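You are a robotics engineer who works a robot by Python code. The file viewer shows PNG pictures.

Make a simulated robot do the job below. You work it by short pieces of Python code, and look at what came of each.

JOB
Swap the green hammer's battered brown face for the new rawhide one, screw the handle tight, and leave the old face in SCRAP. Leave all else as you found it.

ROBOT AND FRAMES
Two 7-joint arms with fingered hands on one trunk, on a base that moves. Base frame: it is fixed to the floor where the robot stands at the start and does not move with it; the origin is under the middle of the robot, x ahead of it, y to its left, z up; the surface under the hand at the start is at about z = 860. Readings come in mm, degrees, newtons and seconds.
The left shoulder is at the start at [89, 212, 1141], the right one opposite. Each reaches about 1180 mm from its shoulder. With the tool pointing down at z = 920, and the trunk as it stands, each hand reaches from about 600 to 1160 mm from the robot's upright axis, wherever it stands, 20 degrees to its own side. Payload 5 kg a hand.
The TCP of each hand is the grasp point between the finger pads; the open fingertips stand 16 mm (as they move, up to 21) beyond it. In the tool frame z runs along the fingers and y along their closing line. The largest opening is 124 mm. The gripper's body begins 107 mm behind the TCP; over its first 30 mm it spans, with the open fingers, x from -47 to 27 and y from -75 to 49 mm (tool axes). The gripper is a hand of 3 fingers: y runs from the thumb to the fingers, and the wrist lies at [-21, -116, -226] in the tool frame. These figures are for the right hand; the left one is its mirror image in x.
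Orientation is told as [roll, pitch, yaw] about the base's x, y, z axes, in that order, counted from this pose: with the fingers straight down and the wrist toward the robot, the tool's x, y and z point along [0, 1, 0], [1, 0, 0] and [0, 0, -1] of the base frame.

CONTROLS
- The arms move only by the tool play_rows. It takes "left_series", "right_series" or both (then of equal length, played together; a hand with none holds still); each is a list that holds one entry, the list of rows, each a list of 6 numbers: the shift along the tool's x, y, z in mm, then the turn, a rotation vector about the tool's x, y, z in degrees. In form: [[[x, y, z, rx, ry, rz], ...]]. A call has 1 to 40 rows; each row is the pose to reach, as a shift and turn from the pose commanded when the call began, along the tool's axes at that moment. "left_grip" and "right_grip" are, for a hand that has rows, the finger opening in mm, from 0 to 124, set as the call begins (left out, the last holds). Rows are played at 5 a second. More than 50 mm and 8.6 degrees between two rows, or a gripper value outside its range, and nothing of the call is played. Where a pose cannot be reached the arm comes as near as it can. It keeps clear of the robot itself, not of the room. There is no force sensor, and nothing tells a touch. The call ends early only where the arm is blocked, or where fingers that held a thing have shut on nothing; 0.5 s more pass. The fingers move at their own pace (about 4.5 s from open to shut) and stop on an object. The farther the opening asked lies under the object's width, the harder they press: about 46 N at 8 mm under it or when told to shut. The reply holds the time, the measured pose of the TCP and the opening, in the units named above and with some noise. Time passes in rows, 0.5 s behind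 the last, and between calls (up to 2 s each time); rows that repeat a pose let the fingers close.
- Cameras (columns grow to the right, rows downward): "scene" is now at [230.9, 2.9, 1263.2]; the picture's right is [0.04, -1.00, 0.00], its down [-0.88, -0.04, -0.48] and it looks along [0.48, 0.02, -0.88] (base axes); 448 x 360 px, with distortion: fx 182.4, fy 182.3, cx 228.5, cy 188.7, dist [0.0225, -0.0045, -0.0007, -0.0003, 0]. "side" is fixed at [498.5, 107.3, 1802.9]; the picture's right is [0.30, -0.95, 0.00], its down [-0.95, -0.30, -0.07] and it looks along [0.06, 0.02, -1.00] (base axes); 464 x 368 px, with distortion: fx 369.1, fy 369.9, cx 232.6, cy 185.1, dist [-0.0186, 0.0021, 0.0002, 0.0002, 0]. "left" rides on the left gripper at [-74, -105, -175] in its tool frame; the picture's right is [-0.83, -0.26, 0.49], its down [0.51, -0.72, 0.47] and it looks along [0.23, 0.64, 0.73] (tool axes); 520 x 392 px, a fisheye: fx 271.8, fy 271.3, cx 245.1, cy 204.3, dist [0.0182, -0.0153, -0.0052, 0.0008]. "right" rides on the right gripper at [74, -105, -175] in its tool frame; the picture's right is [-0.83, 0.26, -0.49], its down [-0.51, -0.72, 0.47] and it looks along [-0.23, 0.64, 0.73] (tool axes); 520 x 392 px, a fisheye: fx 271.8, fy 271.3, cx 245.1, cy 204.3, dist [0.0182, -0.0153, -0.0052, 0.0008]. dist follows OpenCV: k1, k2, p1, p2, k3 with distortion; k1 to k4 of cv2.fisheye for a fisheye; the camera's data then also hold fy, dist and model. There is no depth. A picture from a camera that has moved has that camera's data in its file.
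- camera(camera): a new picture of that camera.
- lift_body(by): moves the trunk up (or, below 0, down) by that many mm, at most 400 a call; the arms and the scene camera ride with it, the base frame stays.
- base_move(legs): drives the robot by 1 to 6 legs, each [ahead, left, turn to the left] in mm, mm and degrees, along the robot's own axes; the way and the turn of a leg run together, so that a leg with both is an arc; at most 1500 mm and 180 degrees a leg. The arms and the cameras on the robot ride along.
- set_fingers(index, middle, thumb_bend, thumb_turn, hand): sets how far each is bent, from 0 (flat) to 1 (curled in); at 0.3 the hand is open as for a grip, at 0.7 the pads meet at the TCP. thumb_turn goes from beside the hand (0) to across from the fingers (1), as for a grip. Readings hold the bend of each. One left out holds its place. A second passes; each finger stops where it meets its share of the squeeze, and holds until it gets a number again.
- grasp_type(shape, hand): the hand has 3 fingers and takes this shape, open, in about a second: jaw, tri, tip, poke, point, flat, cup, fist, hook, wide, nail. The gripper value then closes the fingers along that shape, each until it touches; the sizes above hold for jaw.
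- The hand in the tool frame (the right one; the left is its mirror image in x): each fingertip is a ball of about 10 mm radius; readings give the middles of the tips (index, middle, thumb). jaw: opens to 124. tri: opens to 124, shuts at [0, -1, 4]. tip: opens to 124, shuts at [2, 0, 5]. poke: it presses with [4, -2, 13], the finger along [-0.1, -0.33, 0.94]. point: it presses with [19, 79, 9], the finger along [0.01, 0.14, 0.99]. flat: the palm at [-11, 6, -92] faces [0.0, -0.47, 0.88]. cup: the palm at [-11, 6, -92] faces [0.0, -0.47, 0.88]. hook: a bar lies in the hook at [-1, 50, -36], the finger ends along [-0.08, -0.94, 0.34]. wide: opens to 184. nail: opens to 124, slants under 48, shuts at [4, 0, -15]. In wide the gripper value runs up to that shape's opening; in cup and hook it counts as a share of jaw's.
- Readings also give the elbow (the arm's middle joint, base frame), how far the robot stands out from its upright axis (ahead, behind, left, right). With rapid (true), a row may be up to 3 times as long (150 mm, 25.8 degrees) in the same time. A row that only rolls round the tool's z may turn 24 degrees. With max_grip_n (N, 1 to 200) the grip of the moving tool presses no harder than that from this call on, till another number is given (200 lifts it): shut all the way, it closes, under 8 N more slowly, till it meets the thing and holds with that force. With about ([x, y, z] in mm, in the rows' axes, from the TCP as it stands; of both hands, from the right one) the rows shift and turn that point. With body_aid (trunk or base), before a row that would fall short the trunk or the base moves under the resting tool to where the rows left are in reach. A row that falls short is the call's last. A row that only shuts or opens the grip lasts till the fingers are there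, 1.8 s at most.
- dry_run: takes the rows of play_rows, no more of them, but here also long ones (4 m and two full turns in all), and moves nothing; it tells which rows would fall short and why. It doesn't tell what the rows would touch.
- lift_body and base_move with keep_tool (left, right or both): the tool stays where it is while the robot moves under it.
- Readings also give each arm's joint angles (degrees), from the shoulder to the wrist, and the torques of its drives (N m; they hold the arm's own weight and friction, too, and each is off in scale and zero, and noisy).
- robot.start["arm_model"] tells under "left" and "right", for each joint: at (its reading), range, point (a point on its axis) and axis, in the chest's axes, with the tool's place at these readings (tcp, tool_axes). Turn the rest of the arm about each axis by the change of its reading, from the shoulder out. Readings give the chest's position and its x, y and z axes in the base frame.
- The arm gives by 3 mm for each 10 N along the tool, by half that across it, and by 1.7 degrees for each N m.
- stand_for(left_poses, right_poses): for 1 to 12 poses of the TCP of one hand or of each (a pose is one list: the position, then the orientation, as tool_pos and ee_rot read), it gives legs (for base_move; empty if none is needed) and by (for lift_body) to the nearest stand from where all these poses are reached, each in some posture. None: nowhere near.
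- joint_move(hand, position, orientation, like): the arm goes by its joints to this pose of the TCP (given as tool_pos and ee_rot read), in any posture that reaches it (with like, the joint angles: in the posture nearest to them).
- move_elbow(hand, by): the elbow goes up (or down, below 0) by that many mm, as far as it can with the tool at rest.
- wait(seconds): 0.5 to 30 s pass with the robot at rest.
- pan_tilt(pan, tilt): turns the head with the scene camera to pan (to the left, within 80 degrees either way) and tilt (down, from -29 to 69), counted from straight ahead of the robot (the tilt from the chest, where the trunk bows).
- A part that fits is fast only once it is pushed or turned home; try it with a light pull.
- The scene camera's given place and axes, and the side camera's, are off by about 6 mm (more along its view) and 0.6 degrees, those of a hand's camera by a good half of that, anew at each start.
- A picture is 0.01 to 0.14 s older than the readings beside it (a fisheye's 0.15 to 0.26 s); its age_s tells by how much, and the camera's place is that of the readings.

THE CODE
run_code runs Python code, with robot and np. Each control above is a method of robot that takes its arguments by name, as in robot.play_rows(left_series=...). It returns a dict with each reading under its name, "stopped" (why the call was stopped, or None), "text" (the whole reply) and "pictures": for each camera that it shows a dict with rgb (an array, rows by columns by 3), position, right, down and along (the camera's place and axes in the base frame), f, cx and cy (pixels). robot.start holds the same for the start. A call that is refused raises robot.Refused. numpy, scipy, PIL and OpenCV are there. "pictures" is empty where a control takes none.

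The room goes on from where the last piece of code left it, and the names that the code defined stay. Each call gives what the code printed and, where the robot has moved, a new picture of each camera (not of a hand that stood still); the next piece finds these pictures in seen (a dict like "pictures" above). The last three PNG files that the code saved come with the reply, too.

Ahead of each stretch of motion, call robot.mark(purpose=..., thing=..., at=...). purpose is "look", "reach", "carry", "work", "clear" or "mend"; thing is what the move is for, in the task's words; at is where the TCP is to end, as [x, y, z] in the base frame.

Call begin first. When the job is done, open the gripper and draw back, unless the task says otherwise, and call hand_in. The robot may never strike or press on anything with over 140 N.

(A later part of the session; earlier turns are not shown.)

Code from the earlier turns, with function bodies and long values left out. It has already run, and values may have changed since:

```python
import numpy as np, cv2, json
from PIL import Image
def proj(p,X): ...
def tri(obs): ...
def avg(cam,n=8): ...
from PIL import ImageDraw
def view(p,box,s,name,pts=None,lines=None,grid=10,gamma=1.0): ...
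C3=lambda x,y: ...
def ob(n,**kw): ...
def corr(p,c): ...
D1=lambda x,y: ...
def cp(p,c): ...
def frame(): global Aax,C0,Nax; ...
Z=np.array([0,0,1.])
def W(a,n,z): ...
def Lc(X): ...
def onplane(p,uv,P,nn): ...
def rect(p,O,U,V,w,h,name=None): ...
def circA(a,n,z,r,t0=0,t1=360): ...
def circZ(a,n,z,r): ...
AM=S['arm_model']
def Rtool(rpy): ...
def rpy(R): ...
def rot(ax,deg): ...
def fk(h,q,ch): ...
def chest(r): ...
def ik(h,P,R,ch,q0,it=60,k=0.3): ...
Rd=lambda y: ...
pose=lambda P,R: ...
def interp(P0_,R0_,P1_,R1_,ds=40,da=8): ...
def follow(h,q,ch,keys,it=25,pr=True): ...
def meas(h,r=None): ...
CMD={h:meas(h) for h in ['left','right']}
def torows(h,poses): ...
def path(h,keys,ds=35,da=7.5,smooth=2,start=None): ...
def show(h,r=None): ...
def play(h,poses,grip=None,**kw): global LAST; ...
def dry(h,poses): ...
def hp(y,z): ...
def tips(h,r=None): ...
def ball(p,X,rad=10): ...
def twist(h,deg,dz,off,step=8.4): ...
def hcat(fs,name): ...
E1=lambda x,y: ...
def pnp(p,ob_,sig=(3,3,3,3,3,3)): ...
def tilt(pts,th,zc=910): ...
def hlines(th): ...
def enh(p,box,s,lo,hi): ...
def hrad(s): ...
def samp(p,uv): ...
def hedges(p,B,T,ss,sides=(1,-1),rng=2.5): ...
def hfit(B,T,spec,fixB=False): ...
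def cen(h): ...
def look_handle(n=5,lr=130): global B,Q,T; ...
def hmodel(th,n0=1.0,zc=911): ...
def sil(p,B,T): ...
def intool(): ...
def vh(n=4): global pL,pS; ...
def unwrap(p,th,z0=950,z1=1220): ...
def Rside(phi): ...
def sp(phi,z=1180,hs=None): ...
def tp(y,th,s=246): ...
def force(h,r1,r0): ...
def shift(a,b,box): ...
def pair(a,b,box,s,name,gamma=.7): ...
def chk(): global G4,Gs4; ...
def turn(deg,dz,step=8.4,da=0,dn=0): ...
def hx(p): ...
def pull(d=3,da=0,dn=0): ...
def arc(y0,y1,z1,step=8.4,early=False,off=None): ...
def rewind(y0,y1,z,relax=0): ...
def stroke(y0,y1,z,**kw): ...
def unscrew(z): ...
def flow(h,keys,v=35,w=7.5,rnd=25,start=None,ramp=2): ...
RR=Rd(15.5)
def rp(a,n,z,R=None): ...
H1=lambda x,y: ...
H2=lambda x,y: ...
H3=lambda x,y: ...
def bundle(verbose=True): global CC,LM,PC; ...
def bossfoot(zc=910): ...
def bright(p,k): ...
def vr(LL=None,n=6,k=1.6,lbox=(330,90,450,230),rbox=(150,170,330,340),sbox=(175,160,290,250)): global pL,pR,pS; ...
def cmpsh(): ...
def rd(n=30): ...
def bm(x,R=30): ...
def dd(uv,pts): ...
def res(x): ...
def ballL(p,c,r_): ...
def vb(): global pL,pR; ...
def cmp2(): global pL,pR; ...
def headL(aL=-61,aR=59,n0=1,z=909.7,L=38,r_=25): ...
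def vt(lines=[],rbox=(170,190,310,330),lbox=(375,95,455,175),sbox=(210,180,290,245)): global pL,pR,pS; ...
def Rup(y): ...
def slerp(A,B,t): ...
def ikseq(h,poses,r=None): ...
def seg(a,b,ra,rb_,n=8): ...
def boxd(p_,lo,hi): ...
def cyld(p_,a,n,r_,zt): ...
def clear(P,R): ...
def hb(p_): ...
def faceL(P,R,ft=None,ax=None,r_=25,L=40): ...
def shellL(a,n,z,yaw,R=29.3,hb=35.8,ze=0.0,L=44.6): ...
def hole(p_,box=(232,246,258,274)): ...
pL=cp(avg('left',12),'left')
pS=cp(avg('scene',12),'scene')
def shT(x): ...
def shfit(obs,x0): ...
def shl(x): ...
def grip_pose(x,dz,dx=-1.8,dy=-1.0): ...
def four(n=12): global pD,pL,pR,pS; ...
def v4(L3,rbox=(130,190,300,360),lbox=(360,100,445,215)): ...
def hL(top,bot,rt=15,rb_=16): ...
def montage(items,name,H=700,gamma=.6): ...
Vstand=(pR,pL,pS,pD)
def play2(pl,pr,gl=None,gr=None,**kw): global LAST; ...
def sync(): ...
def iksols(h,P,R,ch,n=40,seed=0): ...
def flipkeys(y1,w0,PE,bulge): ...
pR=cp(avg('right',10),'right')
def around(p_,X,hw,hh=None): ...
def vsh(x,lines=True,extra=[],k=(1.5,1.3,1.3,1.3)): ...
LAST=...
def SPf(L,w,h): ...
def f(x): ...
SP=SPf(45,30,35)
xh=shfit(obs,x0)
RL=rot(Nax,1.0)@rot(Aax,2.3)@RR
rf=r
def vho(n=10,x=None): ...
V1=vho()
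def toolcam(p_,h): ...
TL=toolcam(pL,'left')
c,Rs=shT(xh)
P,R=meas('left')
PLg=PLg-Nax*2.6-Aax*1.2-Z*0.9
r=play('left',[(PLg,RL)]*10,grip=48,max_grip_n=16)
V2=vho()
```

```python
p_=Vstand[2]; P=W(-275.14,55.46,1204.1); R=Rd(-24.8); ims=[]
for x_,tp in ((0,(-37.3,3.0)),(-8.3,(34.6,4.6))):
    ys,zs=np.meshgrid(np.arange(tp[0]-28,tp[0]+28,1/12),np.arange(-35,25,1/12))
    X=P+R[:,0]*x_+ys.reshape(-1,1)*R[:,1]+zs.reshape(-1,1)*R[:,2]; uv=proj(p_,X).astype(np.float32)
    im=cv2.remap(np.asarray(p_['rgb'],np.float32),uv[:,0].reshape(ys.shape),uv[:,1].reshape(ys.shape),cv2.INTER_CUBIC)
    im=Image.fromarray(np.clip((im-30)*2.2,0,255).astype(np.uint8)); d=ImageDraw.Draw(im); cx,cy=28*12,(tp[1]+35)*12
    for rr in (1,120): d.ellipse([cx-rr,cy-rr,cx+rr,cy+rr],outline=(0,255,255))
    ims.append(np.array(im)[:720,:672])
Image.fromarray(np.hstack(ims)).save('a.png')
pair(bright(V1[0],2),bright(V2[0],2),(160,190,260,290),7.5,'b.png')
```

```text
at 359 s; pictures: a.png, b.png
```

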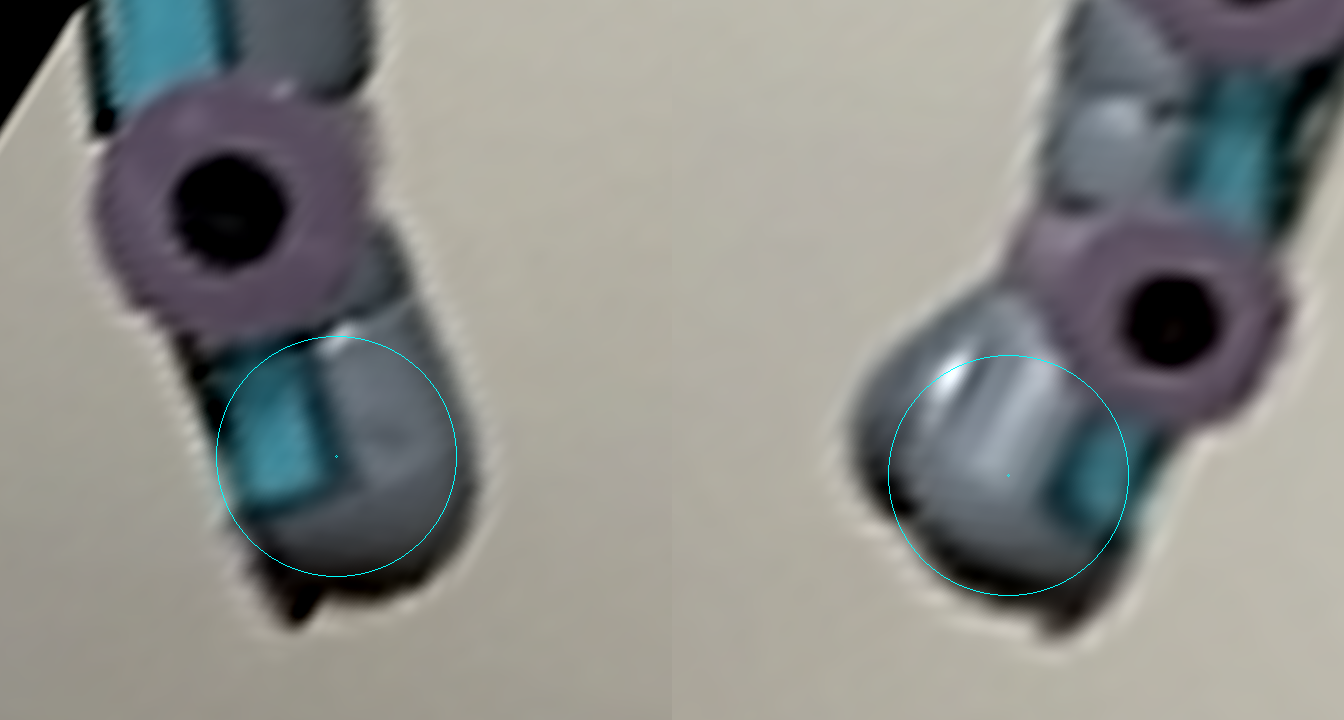

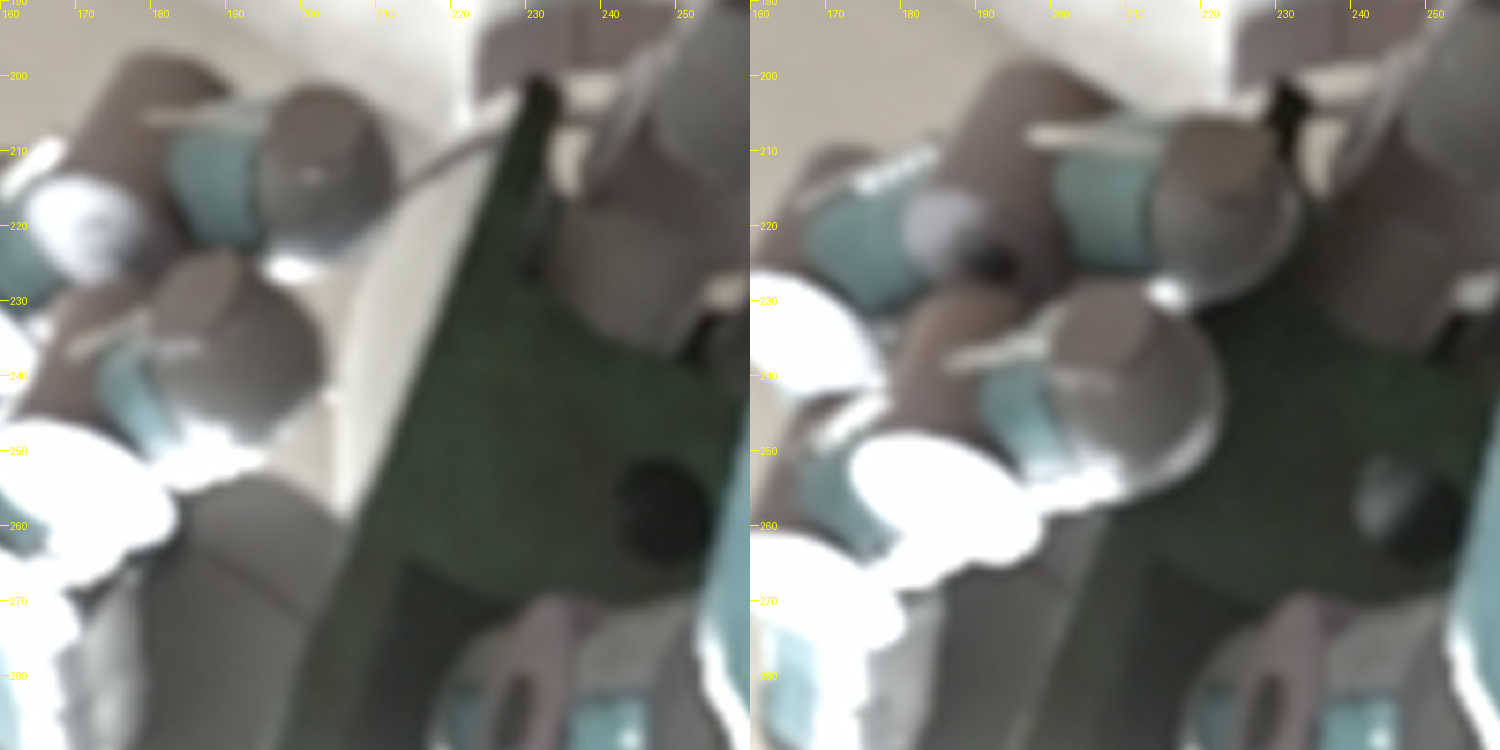

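```python
PLg=PLg+Z*2.0+Nax*1.0; RL=rot(Aax,0.6)@RL
r=play('left',[(PLg,RL)]*4,grip=66,max_grip_n=16); rf=r; print([Lc(t).round(1) for t in tips('left')])
r=play('left',[(PLg,RL)]*8,grip=51,max_grip_n=16); force('left',r,rf); force('right',r,rf); rb=r
V3=vho(); pair(bright(V2[0],2),bright(V3[0],2),(160,190,260,290),7.5,'a.png')
```

```text
left t 360.9 stop None loc [-120.14 -259.33 1001.3 ] rpy [1.0, -3.0, 15.5] d [ 0.26  0.07 -1.1 ] drot [ 0.03 -0.1   0.04] w 66.4
   tips [[-7.8, 42.1, 4.5], [15.9, 43.0, 3.6], [-0.1, -44.5, 3.9]] q [146.9, 27.1, -99.2, 133.8, 68.0, -89.2, 107.6] tq [34.22, -1.21, 13.44, -5.51, -1.28, -0.36, 0.2] chest [-238.8, 93.3, 1150.7]
[array([-112.4, -217. ,  998.9]), array([-136.1, -216.2, 1000.2]), array([-120.1, -303.6,  995.1])]
left t 363.3 stop None loc [-120.14 -259.33 1000.9 ] rpy [1.0, -3.0, 15.5] d [ 0.26  0.07 -1.5 ] drot [ 0.03 -0.1   0.04] w 55.7
   tips [[-8.1, 37.3, 4.9], [15.2, 36.9, 4.7], [-0.2, -37.8, 4.6]] q [146.9, 27.1, -99.3, 133.8, 68.0, -89.2, 107.6] tq [35.52, -0.63, 14.11, -5.72, -1.39, -0.1, 0.19] chest [-238.8, 93.3, 1150.7]
dtq [ 1.3   0.58  0.67 -0.21 -0.11  0.26 -0.01] F(a,n,z) by hand [ 0.73 -0.54  1.48] Mz(tool) 0.06
dtq [-0.47 -0.16 -0.8   1.45  0.02  0.39  0.2 ] F(a,n,z) by hand [-1.7   0.61 -0.03] Mz(tool) 0.18
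[array([-112.1, -221.8,  997.8]), array([-135.4, -222.2,  998.4]), array([-120. , -296.8,  994.3])]
at 363 s; pictures: scene, left, side, b.png, a.png
```

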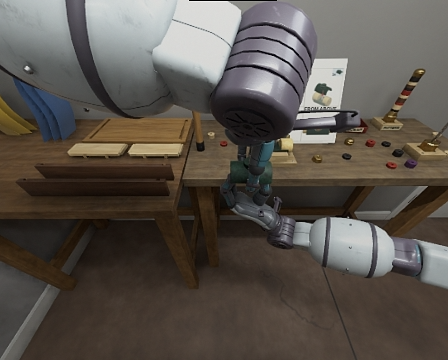

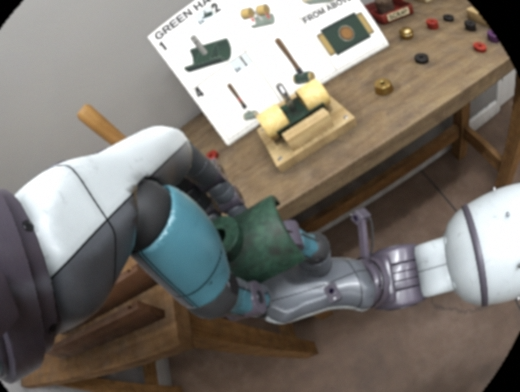

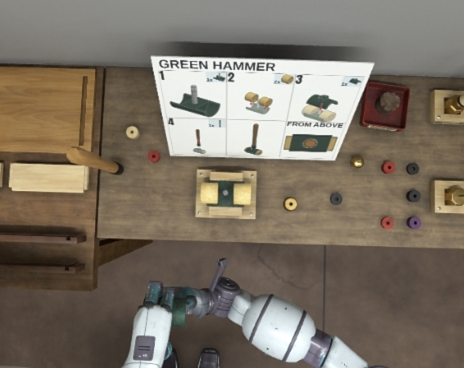

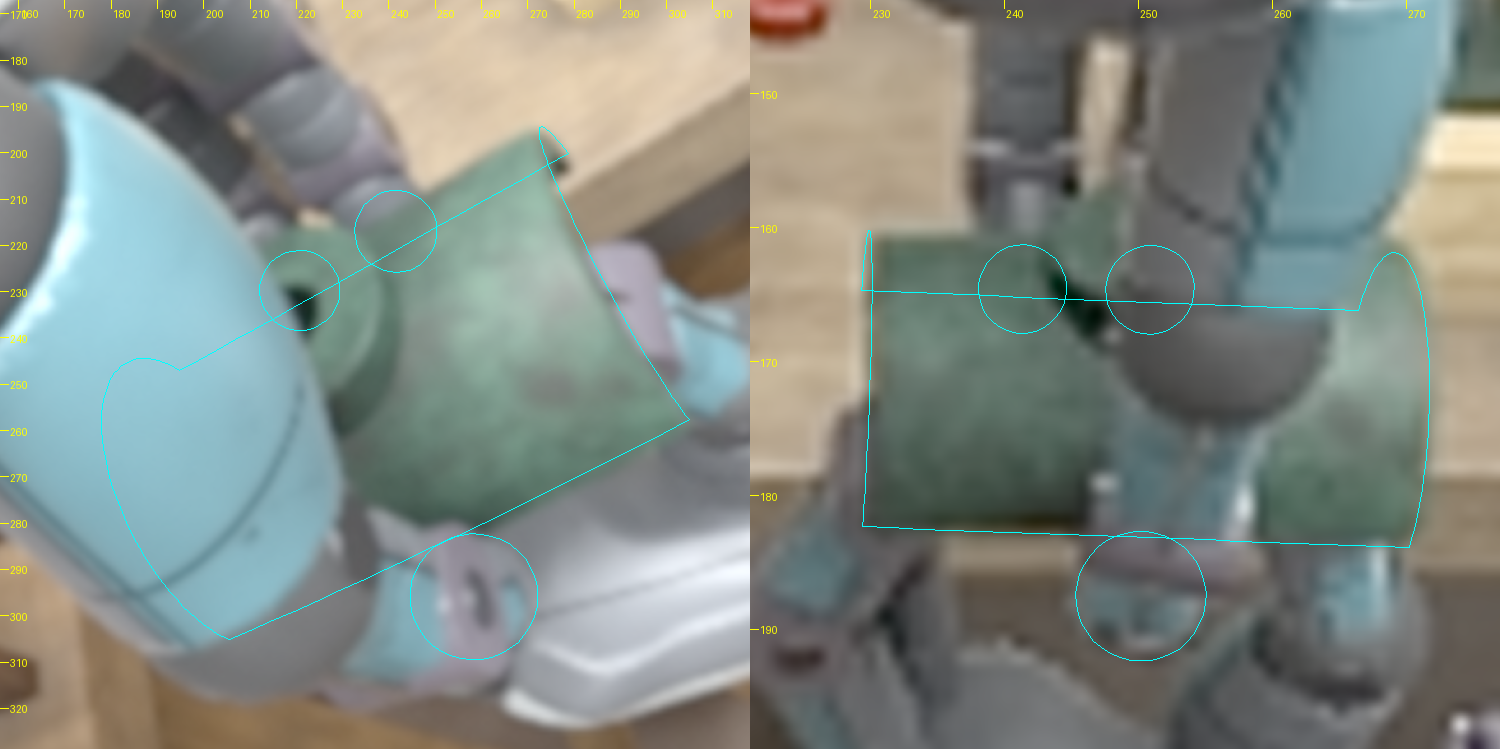

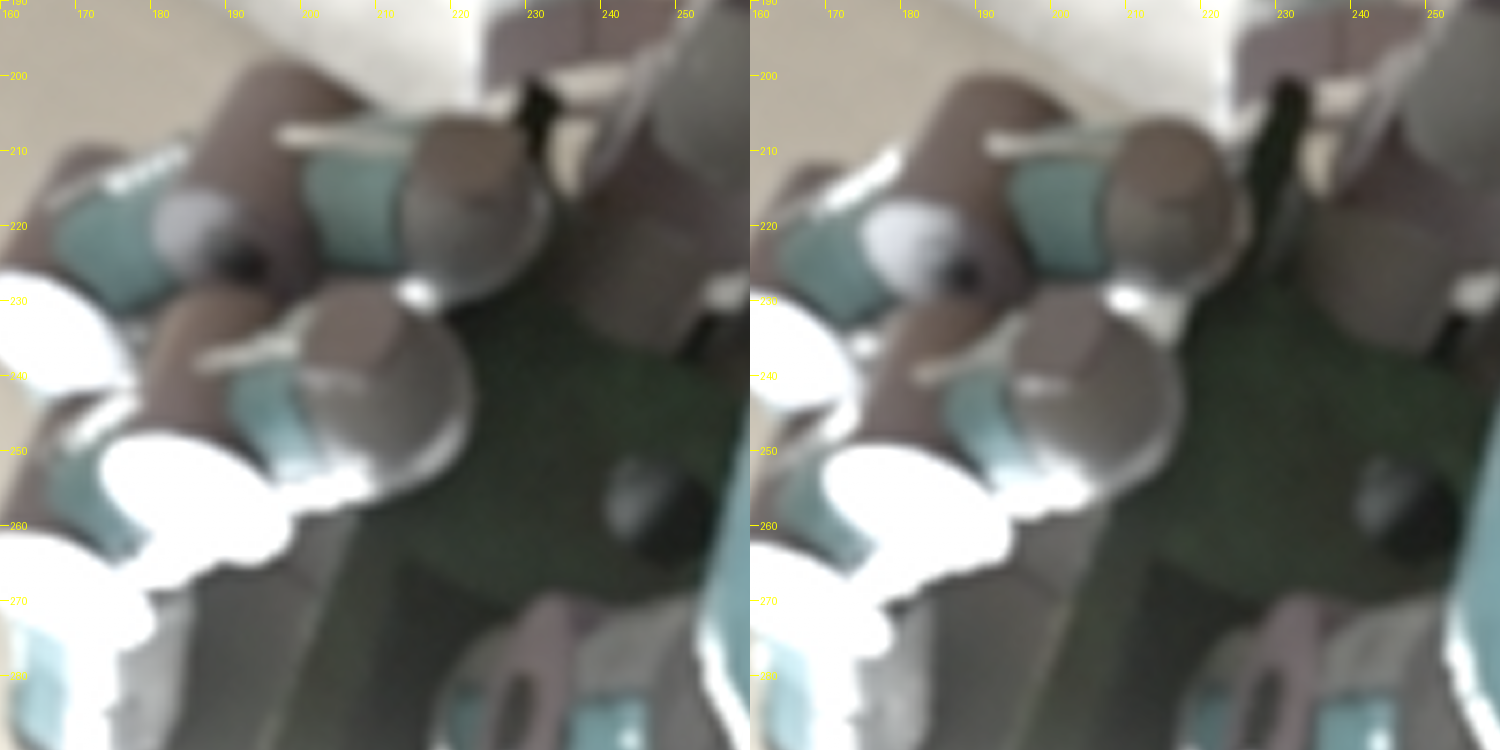

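```python
import inspect
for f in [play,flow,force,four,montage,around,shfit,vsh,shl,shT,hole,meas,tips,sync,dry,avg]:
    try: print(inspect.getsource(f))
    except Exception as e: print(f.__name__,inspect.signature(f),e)
print(CMD); print(SP)
print(robot.camera('side')['text'][:2500])
```

```text
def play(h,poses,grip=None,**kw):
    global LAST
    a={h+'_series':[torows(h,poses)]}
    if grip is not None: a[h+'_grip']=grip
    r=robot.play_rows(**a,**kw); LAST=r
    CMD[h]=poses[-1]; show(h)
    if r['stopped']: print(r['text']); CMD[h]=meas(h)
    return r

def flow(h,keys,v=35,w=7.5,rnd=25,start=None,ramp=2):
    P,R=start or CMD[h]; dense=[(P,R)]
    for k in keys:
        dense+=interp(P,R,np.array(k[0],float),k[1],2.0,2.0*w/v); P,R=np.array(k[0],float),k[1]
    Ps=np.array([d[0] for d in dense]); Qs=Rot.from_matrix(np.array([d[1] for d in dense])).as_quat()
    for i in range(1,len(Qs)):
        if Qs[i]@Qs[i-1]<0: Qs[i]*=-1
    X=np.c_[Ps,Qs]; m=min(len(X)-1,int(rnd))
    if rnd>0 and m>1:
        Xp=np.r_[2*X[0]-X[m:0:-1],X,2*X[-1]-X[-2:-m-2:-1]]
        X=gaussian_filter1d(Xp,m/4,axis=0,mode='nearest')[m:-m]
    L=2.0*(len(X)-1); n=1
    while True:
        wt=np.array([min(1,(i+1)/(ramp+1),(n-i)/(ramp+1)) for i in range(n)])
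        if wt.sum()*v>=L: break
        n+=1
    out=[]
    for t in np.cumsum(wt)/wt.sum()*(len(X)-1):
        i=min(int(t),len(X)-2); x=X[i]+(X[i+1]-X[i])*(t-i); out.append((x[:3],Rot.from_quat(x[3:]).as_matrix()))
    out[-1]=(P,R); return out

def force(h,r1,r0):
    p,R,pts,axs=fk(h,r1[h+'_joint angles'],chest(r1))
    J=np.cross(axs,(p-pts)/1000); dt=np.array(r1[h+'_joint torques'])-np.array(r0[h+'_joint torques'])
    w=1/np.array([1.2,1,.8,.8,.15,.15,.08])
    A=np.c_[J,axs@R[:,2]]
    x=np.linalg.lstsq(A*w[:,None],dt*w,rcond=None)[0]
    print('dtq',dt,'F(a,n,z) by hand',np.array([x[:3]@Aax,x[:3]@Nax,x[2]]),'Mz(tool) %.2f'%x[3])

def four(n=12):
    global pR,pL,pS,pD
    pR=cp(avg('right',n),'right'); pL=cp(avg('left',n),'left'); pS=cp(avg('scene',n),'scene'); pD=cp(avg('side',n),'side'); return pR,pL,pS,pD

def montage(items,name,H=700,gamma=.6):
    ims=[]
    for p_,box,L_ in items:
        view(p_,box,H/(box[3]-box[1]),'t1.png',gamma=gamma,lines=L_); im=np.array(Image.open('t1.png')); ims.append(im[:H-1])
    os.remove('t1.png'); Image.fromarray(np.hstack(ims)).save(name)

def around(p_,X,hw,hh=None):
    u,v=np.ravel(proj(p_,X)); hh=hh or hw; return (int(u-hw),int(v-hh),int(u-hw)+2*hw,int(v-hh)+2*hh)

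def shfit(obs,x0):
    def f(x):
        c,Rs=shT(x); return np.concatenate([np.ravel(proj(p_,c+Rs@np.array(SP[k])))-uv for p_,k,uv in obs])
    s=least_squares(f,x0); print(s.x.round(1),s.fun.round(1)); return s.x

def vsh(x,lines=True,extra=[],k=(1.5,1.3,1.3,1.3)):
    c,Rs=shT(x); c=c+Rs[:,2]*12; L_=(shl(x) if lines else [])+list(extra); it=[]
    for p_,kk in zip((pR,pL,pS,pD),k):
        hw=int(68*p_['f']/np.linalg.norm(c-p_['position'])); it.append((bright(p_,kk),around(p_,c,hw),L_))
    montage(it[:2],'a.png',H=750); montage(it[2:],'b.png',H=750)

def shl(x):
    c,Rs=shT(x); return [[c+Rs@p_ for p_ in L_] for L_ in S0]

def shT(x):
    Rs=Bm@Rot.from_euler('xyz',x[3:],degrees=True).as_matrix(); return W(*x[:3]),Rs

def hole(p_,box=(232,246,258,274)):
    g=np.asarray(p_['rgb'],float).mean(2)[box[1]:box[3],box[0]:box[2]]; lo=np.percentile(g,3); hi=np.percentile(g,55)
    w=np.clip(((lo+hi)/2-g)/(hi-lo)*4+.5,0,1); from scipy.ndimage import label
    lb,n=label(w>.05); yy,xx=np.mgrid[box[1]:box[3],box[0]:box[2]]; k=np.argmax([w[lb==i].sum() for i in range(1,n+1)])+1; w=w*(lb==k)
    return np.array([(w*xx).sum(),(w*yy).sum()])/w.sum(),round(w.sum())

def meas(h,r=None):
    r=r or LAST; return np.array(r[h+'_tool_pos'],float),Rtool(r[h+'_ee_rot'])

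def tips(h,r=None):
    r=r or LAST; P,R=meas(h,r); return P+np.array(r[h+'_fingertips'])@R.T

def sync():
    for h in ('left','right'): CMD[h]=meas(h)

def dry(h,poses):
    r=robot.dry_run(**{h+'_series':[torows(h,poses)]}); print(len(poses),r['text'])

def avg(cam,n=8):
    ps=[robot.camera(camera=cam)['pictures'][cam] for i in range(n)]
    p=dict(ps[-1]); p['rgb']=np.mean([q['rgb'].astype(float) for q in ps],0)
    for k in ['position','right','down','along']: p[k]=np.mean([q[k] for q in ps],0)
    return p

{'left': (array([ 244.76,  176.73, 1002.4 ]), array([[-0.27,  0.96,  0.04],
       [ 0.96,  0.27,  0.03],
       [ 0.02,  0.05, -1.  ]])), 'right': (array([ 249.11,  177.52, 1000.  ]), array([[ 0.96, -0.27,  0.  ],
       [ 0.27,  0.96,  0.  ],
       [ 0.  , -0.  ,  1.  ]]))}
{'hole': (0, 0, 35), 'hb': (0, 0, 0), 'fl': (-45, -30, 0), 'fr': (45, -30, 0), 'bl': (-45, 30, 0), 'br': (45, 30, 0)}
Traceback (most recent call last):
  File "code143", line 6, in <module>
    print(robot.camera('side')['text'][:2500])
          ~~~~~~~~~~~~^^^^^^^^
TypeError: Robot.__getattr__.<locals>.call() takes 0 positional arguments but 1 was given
at 363 s; pictures: none, as the robot has not moved
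```

```python
r=robot.camera(camera='side'); print(r['text'][:3000])
V4=four(10)
vsh(xh,lines=False)
print(xh)
for h in ('left','right'): print(h,[Lc(t).round(1) for t in tips(h)])
```

```text
taken
[-120.01 -257.27  999.02    1.27    3.03   -0.23]
left [array([-112.1, -221.8,  997.8]), array([-135.4, -222.2,  998.4]), array([-120. , -296.8,  994.3])]
right [array([-143.2, -248.5, 1005.3]), array([-144.9, -270.6, 1005. ]), array([ -93. , -255.5, 1003.8])]
at 363 s; pictures: a.png, b.png
```

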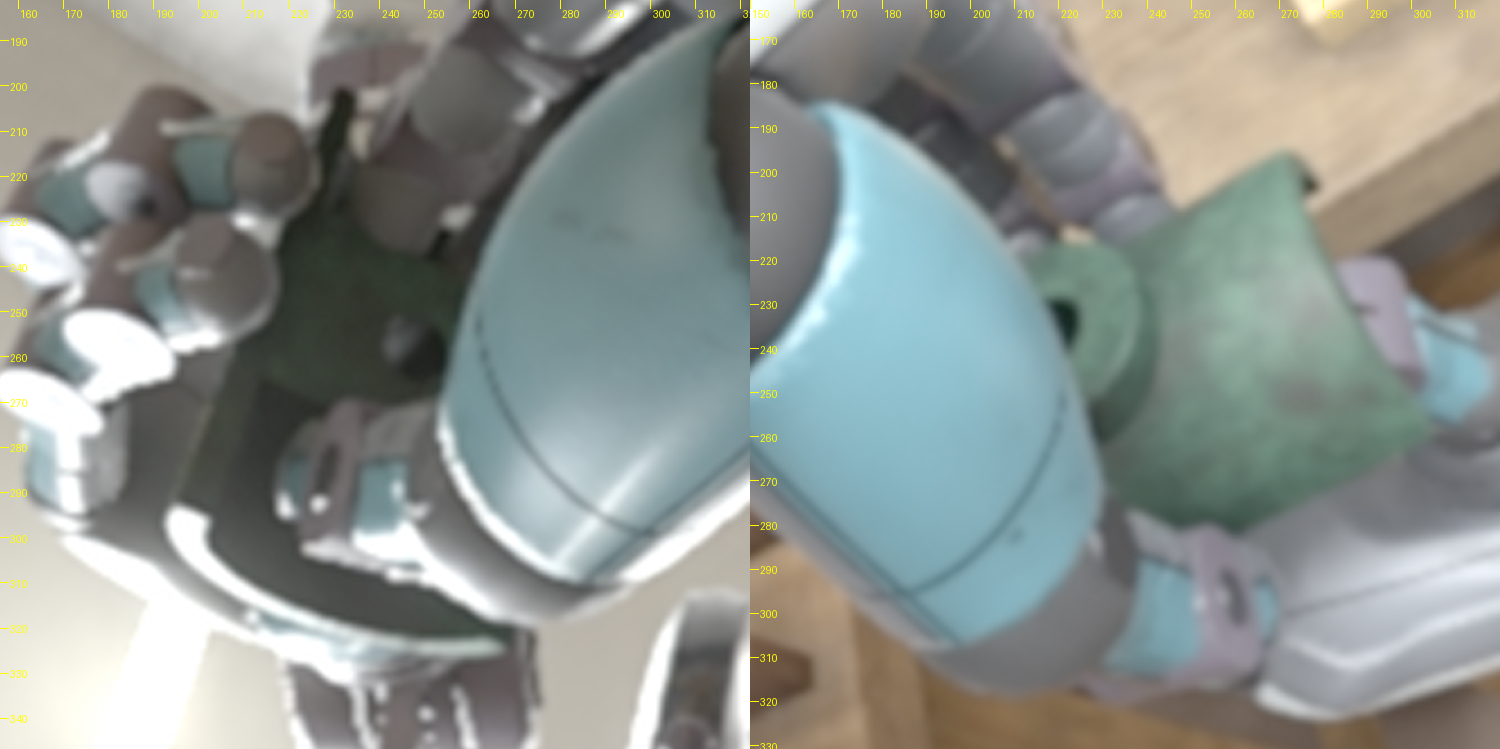

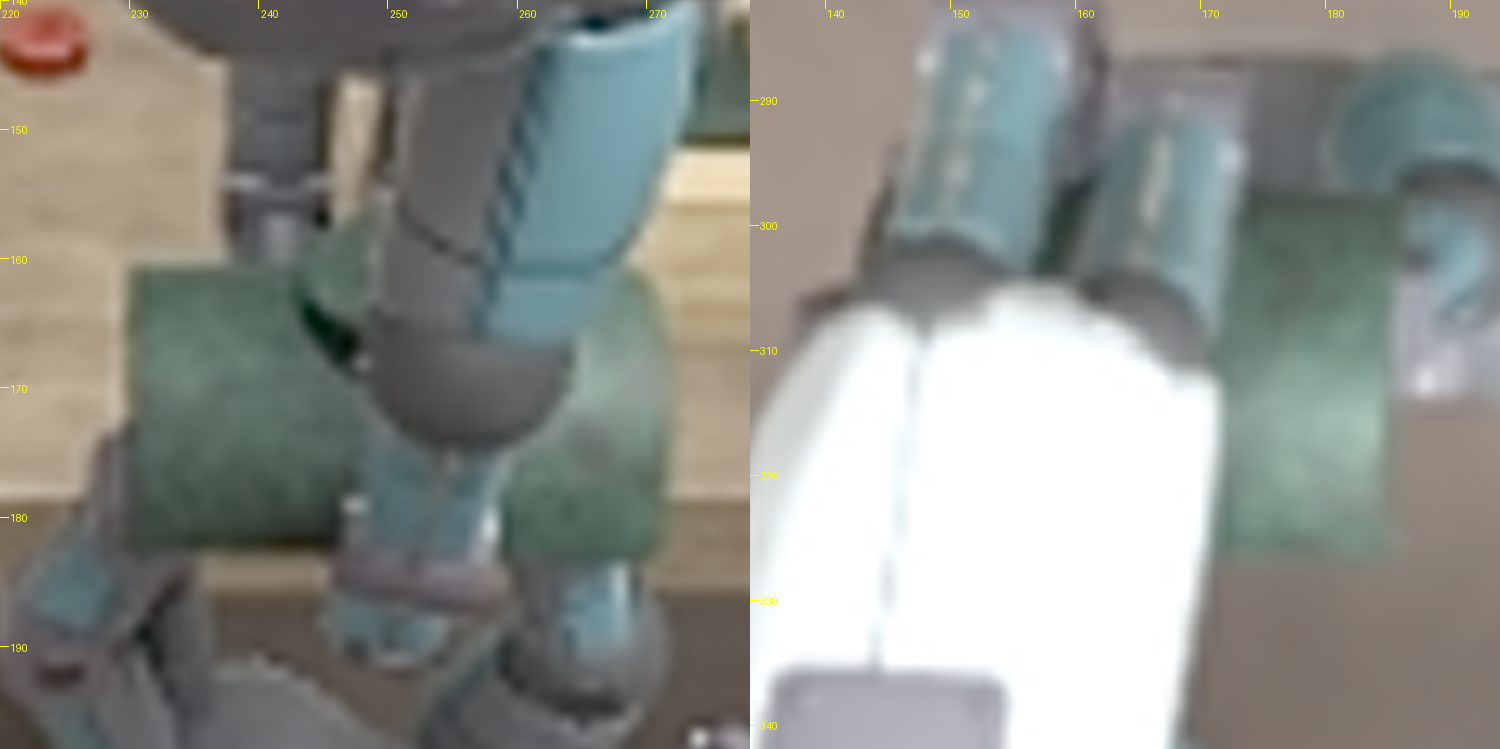

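```python
print({k:v for k,v in LAST.items() if 'width' in k or 'open' in k or 'grip' in k})
robot.mark(purpose='clear',thing='upper shell of the hammer head',at=list(map(float,CMD['right'][0])))
r0=LAST
r=play('right',[CMD['right']]*2,grip=42)
V5=four(10)
vsh(xh,lines=False)
for h in ('left','right'): print(h,[Lc(t).round(1) for t in tips(h)])
print({k:v for k,v in LAST.items() if 'width' in k or 'open' in k or 'grip' in k})
force('left',r,r0)
```

```text
{'left_width': 55.7, 'right_width': 27.4}
right t 365.0 stop None loc [-119.23 -254.91 1000.  ] rpy [-179.9, 0.0, 105.5] d [0.77 0.09 0.  ] drot [-0.03  0.1  -0.  ] w 46.9
   tips [[8.9, 32.8, 5.4], [-16.3, 35.3, 5.9], [0.4, -31.9, 3.4]] q [81.1, 47.8, -85.4, 110.7, -141.5, -70.3, 24.2] tq [30.11, 10.13, 15.69, 11.18, 0.36, -1.39, -0.13] chest [-238.8, 93.3, 1150.7]
left [array([-111.7, -222.1,  996.7]), array([-135. , -222.6,  997.4]), array([-120. , -297.9,  994.1])]
right [array([-152. , -246. , 1005.4]), array([-154.5, -271.2, 1005.9]), array([ -87.3, -254.5, 1003.4])]
{'left_width': 55.4, 'right_width': 46.9}
dtq [ 1.22  0.23  1.67 -0.7  -0.37 -0.25  0.11] F(a,n,z) by hand [-0.35 -0.17  3.66] Mz(tool) -0.10
at 365 s; pictures: scene, right, side, a.png, b.png
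```

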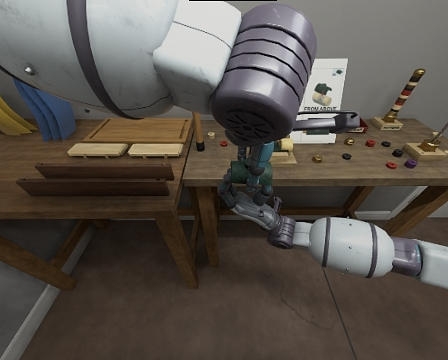

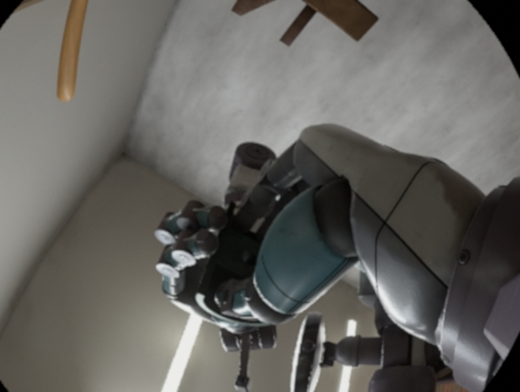

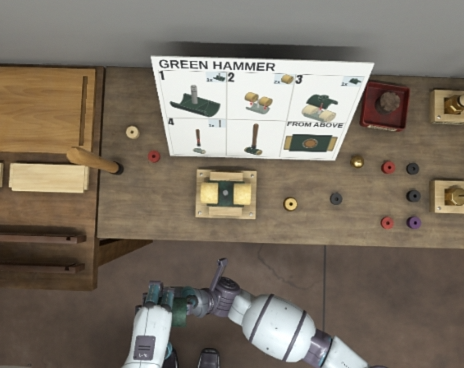

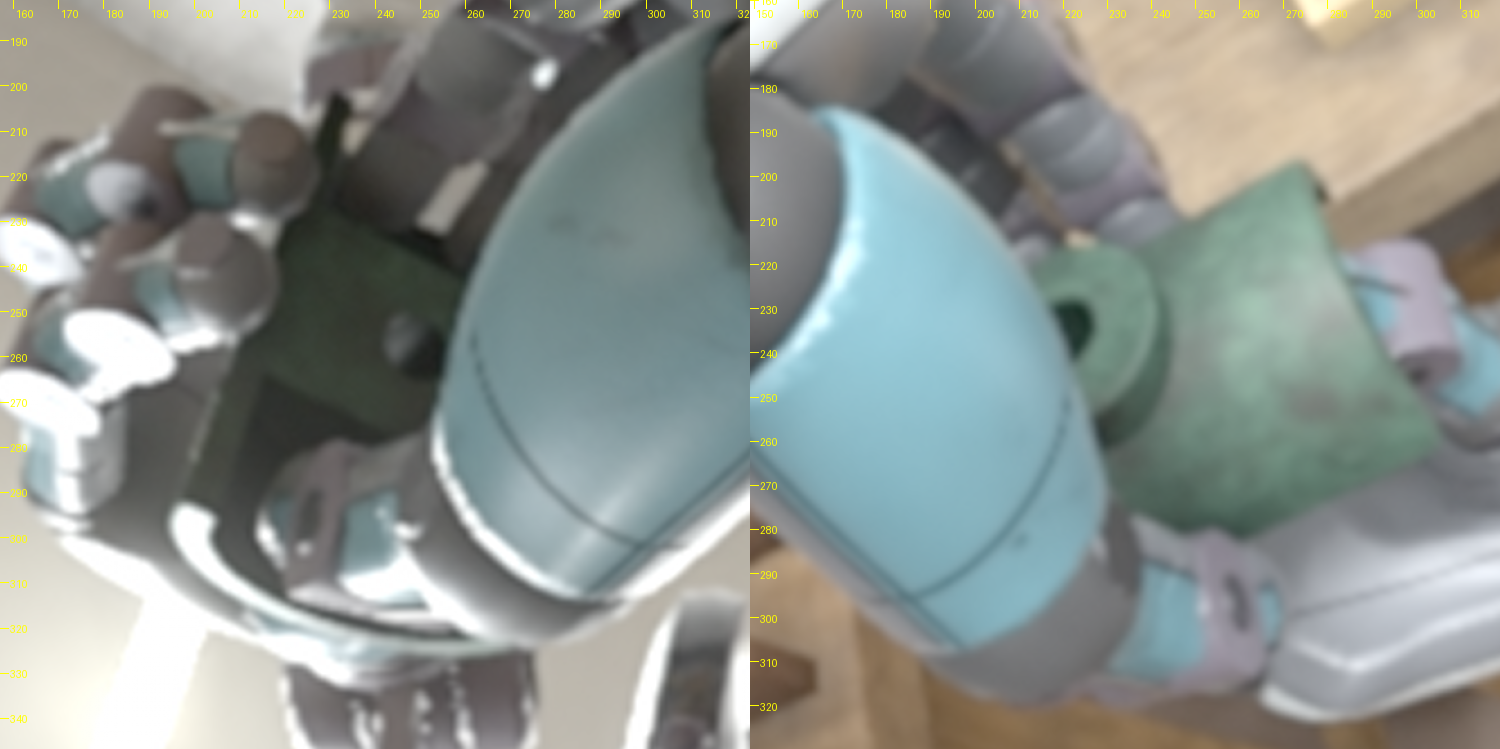

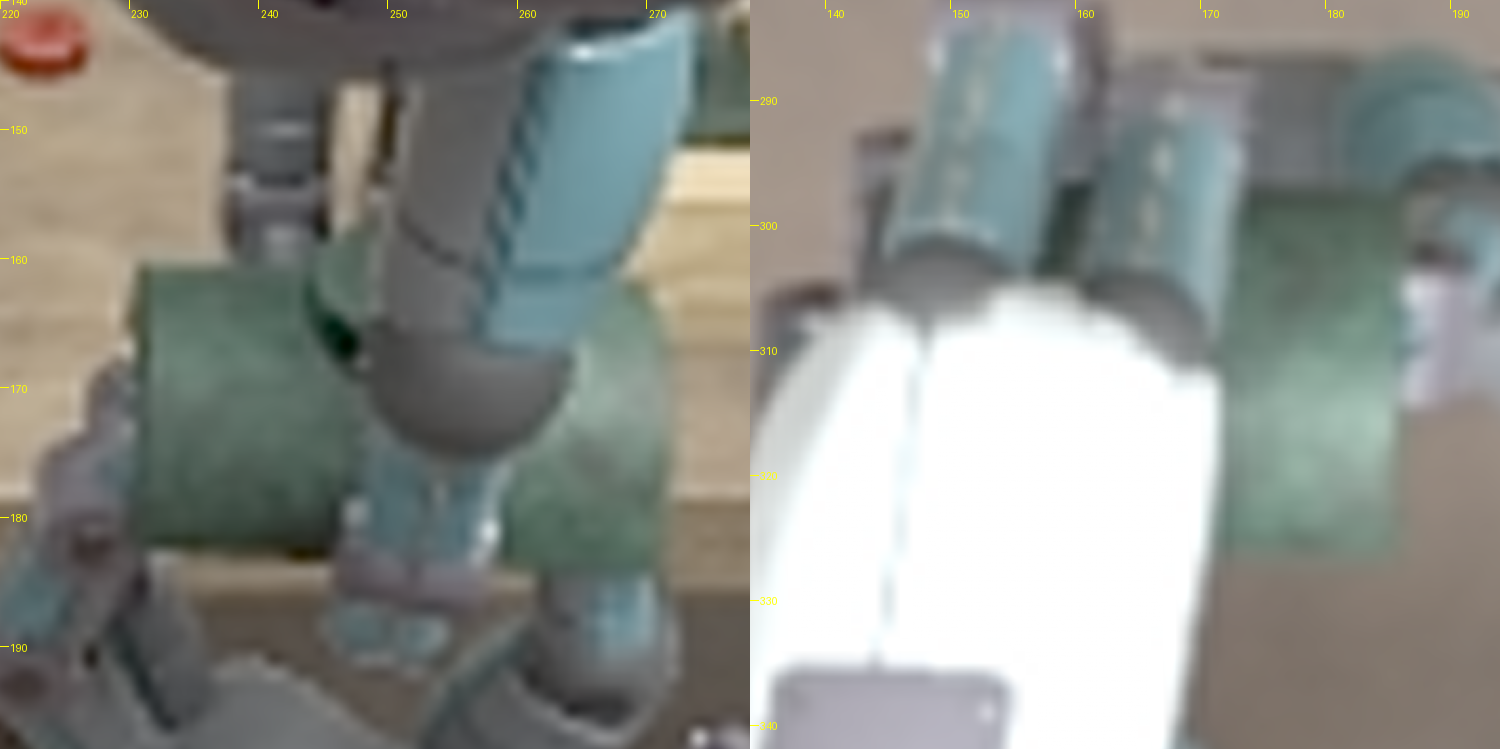

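```python
P,R=CMD['right']
robot.mark(purpose='clear',thing='upper shell of the hammer head',at=list(map(float,P-8*Z)))
r1=LAST
r=play('right',[(P-2*Z,R),(P-5*Z,R),(P-8*Z,R),(P-8*Z,R)])
V6=four(10)
vsh(xh,lines=False)
for h in ('left','right'): print(h,[Lc(t).round(1) for t in tips(h)])
print({k:v for k,v in LAST.items() if 'width' in k or 'open' in k or 'grip' in k})
force('left',r,r0); force('left',r,rf)
```

```text
right t 366.0 stop None loc [-119.98 -255.01  992.1 ] rpy [-179.9, 0.0, 105.5] d [ 0.02 -0.01  0.1 ] drot [-0.03  0.1  -0.  ] w 43.3
   tips [[9.1, 30.7, 4.0], [-15.7, 31.2, 5.4], [0.4, -31.9, 3.4]] q [80.7, 47.3, -85.6, 109.9, -141.9, -70.8, 24.2] tq [29.86, 10.75, 15.32, 9.98, 0.04, -1.21, -0.18] chest [-238.8, 93.3, 1150.7]
left [array([-111.7, -222.1,  996.5]), array([-135. , -222.5,  997. ]), array([-119.1, -297.8,  993.5])]
right [array([-150.7, -245.9,  996.1]), array([-151.2, -270.7,  997.5]), array([ -88.1, -254.6,  995.5])]
{'left_width': 55.3, 'right_width': 43.3}
dtq [ 1.96  0.73  1.76 -0.44 -0.58 -0.27  0.03] F(a,n,z) by hand [-0.56  0.18  4.51] Mz(tool) 0.01
dtq [ 3.26  1.31  2.43 -0.65 -0.69 -0.01  0.02] F(a,n,z) by hand [ 0.17 -0.35  5.98] Mz(tool) 0.07
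at 366 s; pictures: scene, right, side, a.png, b.png
```

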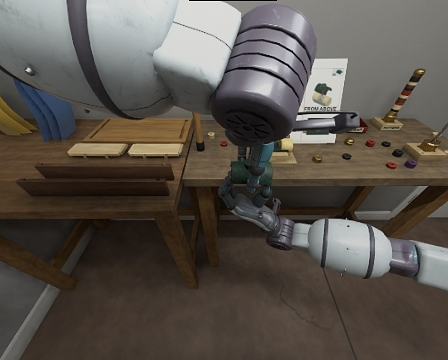

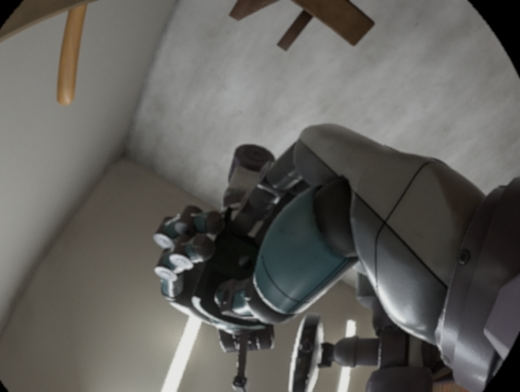

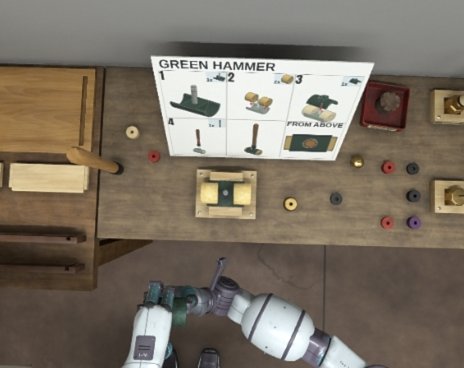

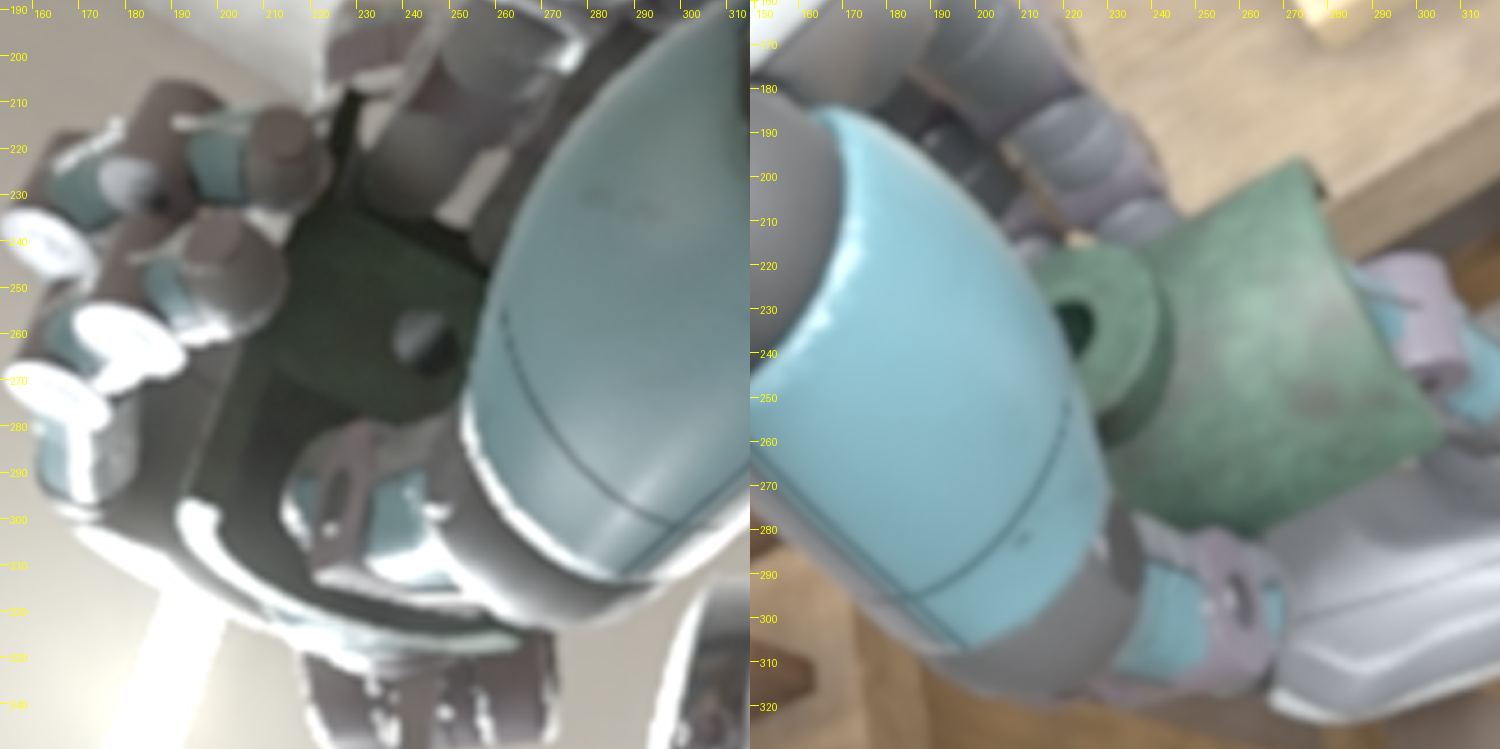

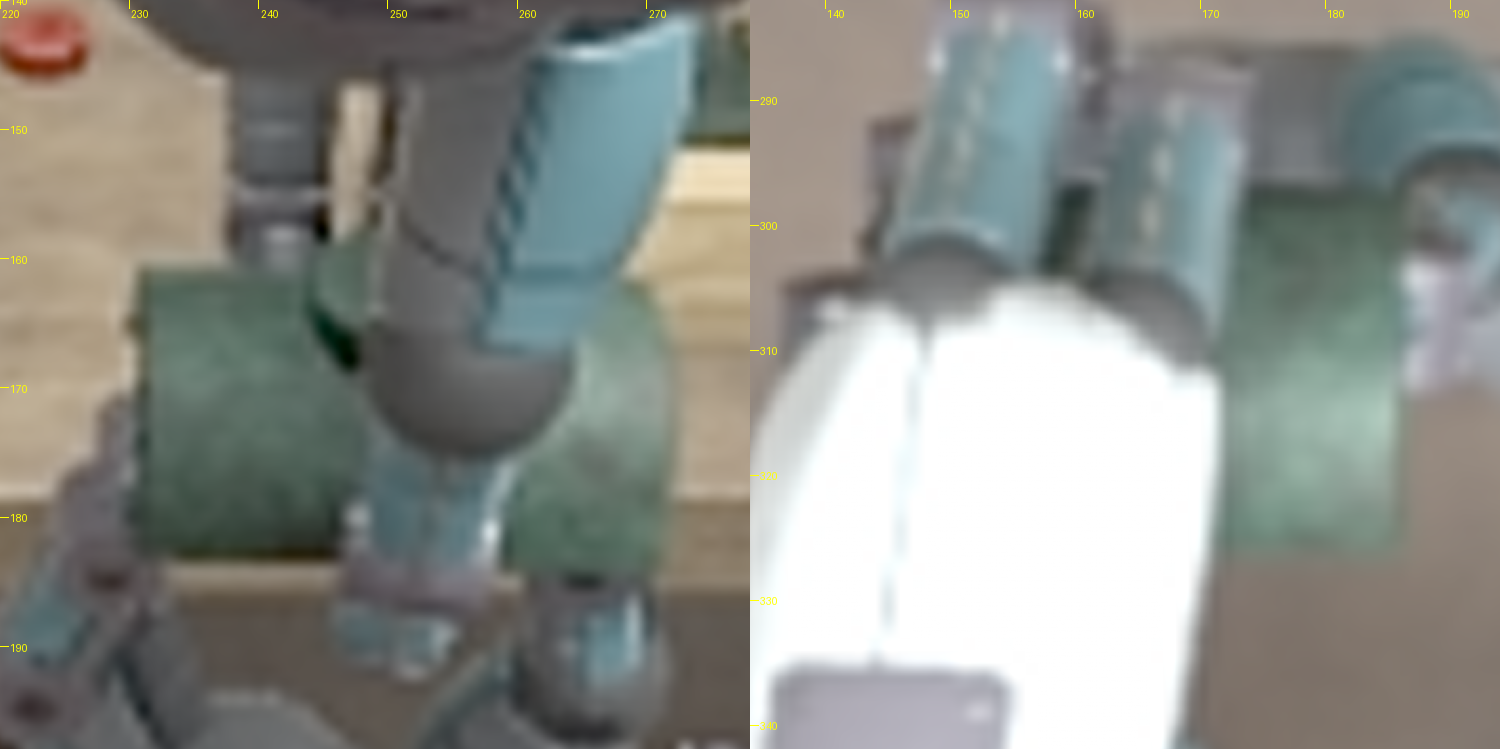

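```python
print(AM['right']['range'],AM['left']['range'])
print('creep',shift(V5[1],V6[1],(225,215,275,270)),shift(V5[1],V6[1],(255,190,285,215)),'thumb',shift(V5[1],V6[1],(235,285,265,315)))
def wr(P,R,h='right'): return P+R@np.array([-21 if h=='right' else 21,-116,-226.])
def camp(P,R,h='right'):
    s=1 if h=='right' else -1
    return P+R@np.array([74*s,-105,-175.])
def vcam(P,R,h='right'):
    p=dict(V6[0] if h=='right' else V6[1]); P0,R0=meas(h); T=R@R0.T
    p['position']=P+T@(np.array(p['position'])-P0)
    for k in ('right','down','along'): p[k]=T@np.array(p[k])
    return p
for yaw,pitch,Pl in [(60,0,(175,70,905)),(70,0,(160,55,910)),(70,15,(150,55,950)),(60,25,(150,80,975)),(50,35,(150,100,1000))]:
    R=rot(Z,yaw)@rot(Aax,pitch)@RR; P=W(*Pl); c=vcam(P,R)
    print(yaw,pitch,'cam',Lc(c['position']).round(),'wrist',Lc(wr(P,R)).round(),'stud px',np.ravel(proj(c,W(0,0,963))).round(),'face',np.ravel(proj(c,W(58,0,890))).round(),'boss',np.ravel(proj(c,W(0,0,1010))).round())
view(V6[0],(0,0,520,392),2,'a.png',grid=20)
```

```text
[[-66.0, 170.0], [-23.0, 147.0], [-147.0, 147.0], [2.0, 144.0], [-164.0, 164.0], [-115.0, 115.0], [-172.0, 172.0]] [[-66.0, 170.0], [-23.0, 147.0], [-147.0, 147.0], [2.0, 144.0], [-164.0, 164.0], [-115.0, 115.0], [-172.0, 172.0]]
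creep [ 0.43 -0.19] [-0.09 -0.53] thumb [ 0.75 -0.36]
60 0 cam [ 229.  -40. 1078.] wrist [ 286.   30. 1131.] stud px [171.  42.] face [146. 141.] boss [192.  -3.]
70 0 cam [ 232.  -44. 1083.] wrist [ 276.   35. 1136.] stud px [213.  63.] face [179. 155.] boss [238.  22.]
70 15 cam [ 261.  -58. 1091.] wrist [ 317.   16. 1138.] stud px [184. 122.] face [155. 205.] boss [206.  85.]
60 25 cam [ 259.  -61. 1089.] wrist [ 334.   -2. 1131.] stud px [124. 144.] face [103. 233.] boss [143. 105.]
50 35 cam [ 246.  -69. 1084.] wrist [ 336.  -28. 1119.] stud px [ 69. 172.] face [ 57. 269.] boss [ 88. 129.]
at 366 s; pictures: a.png
```

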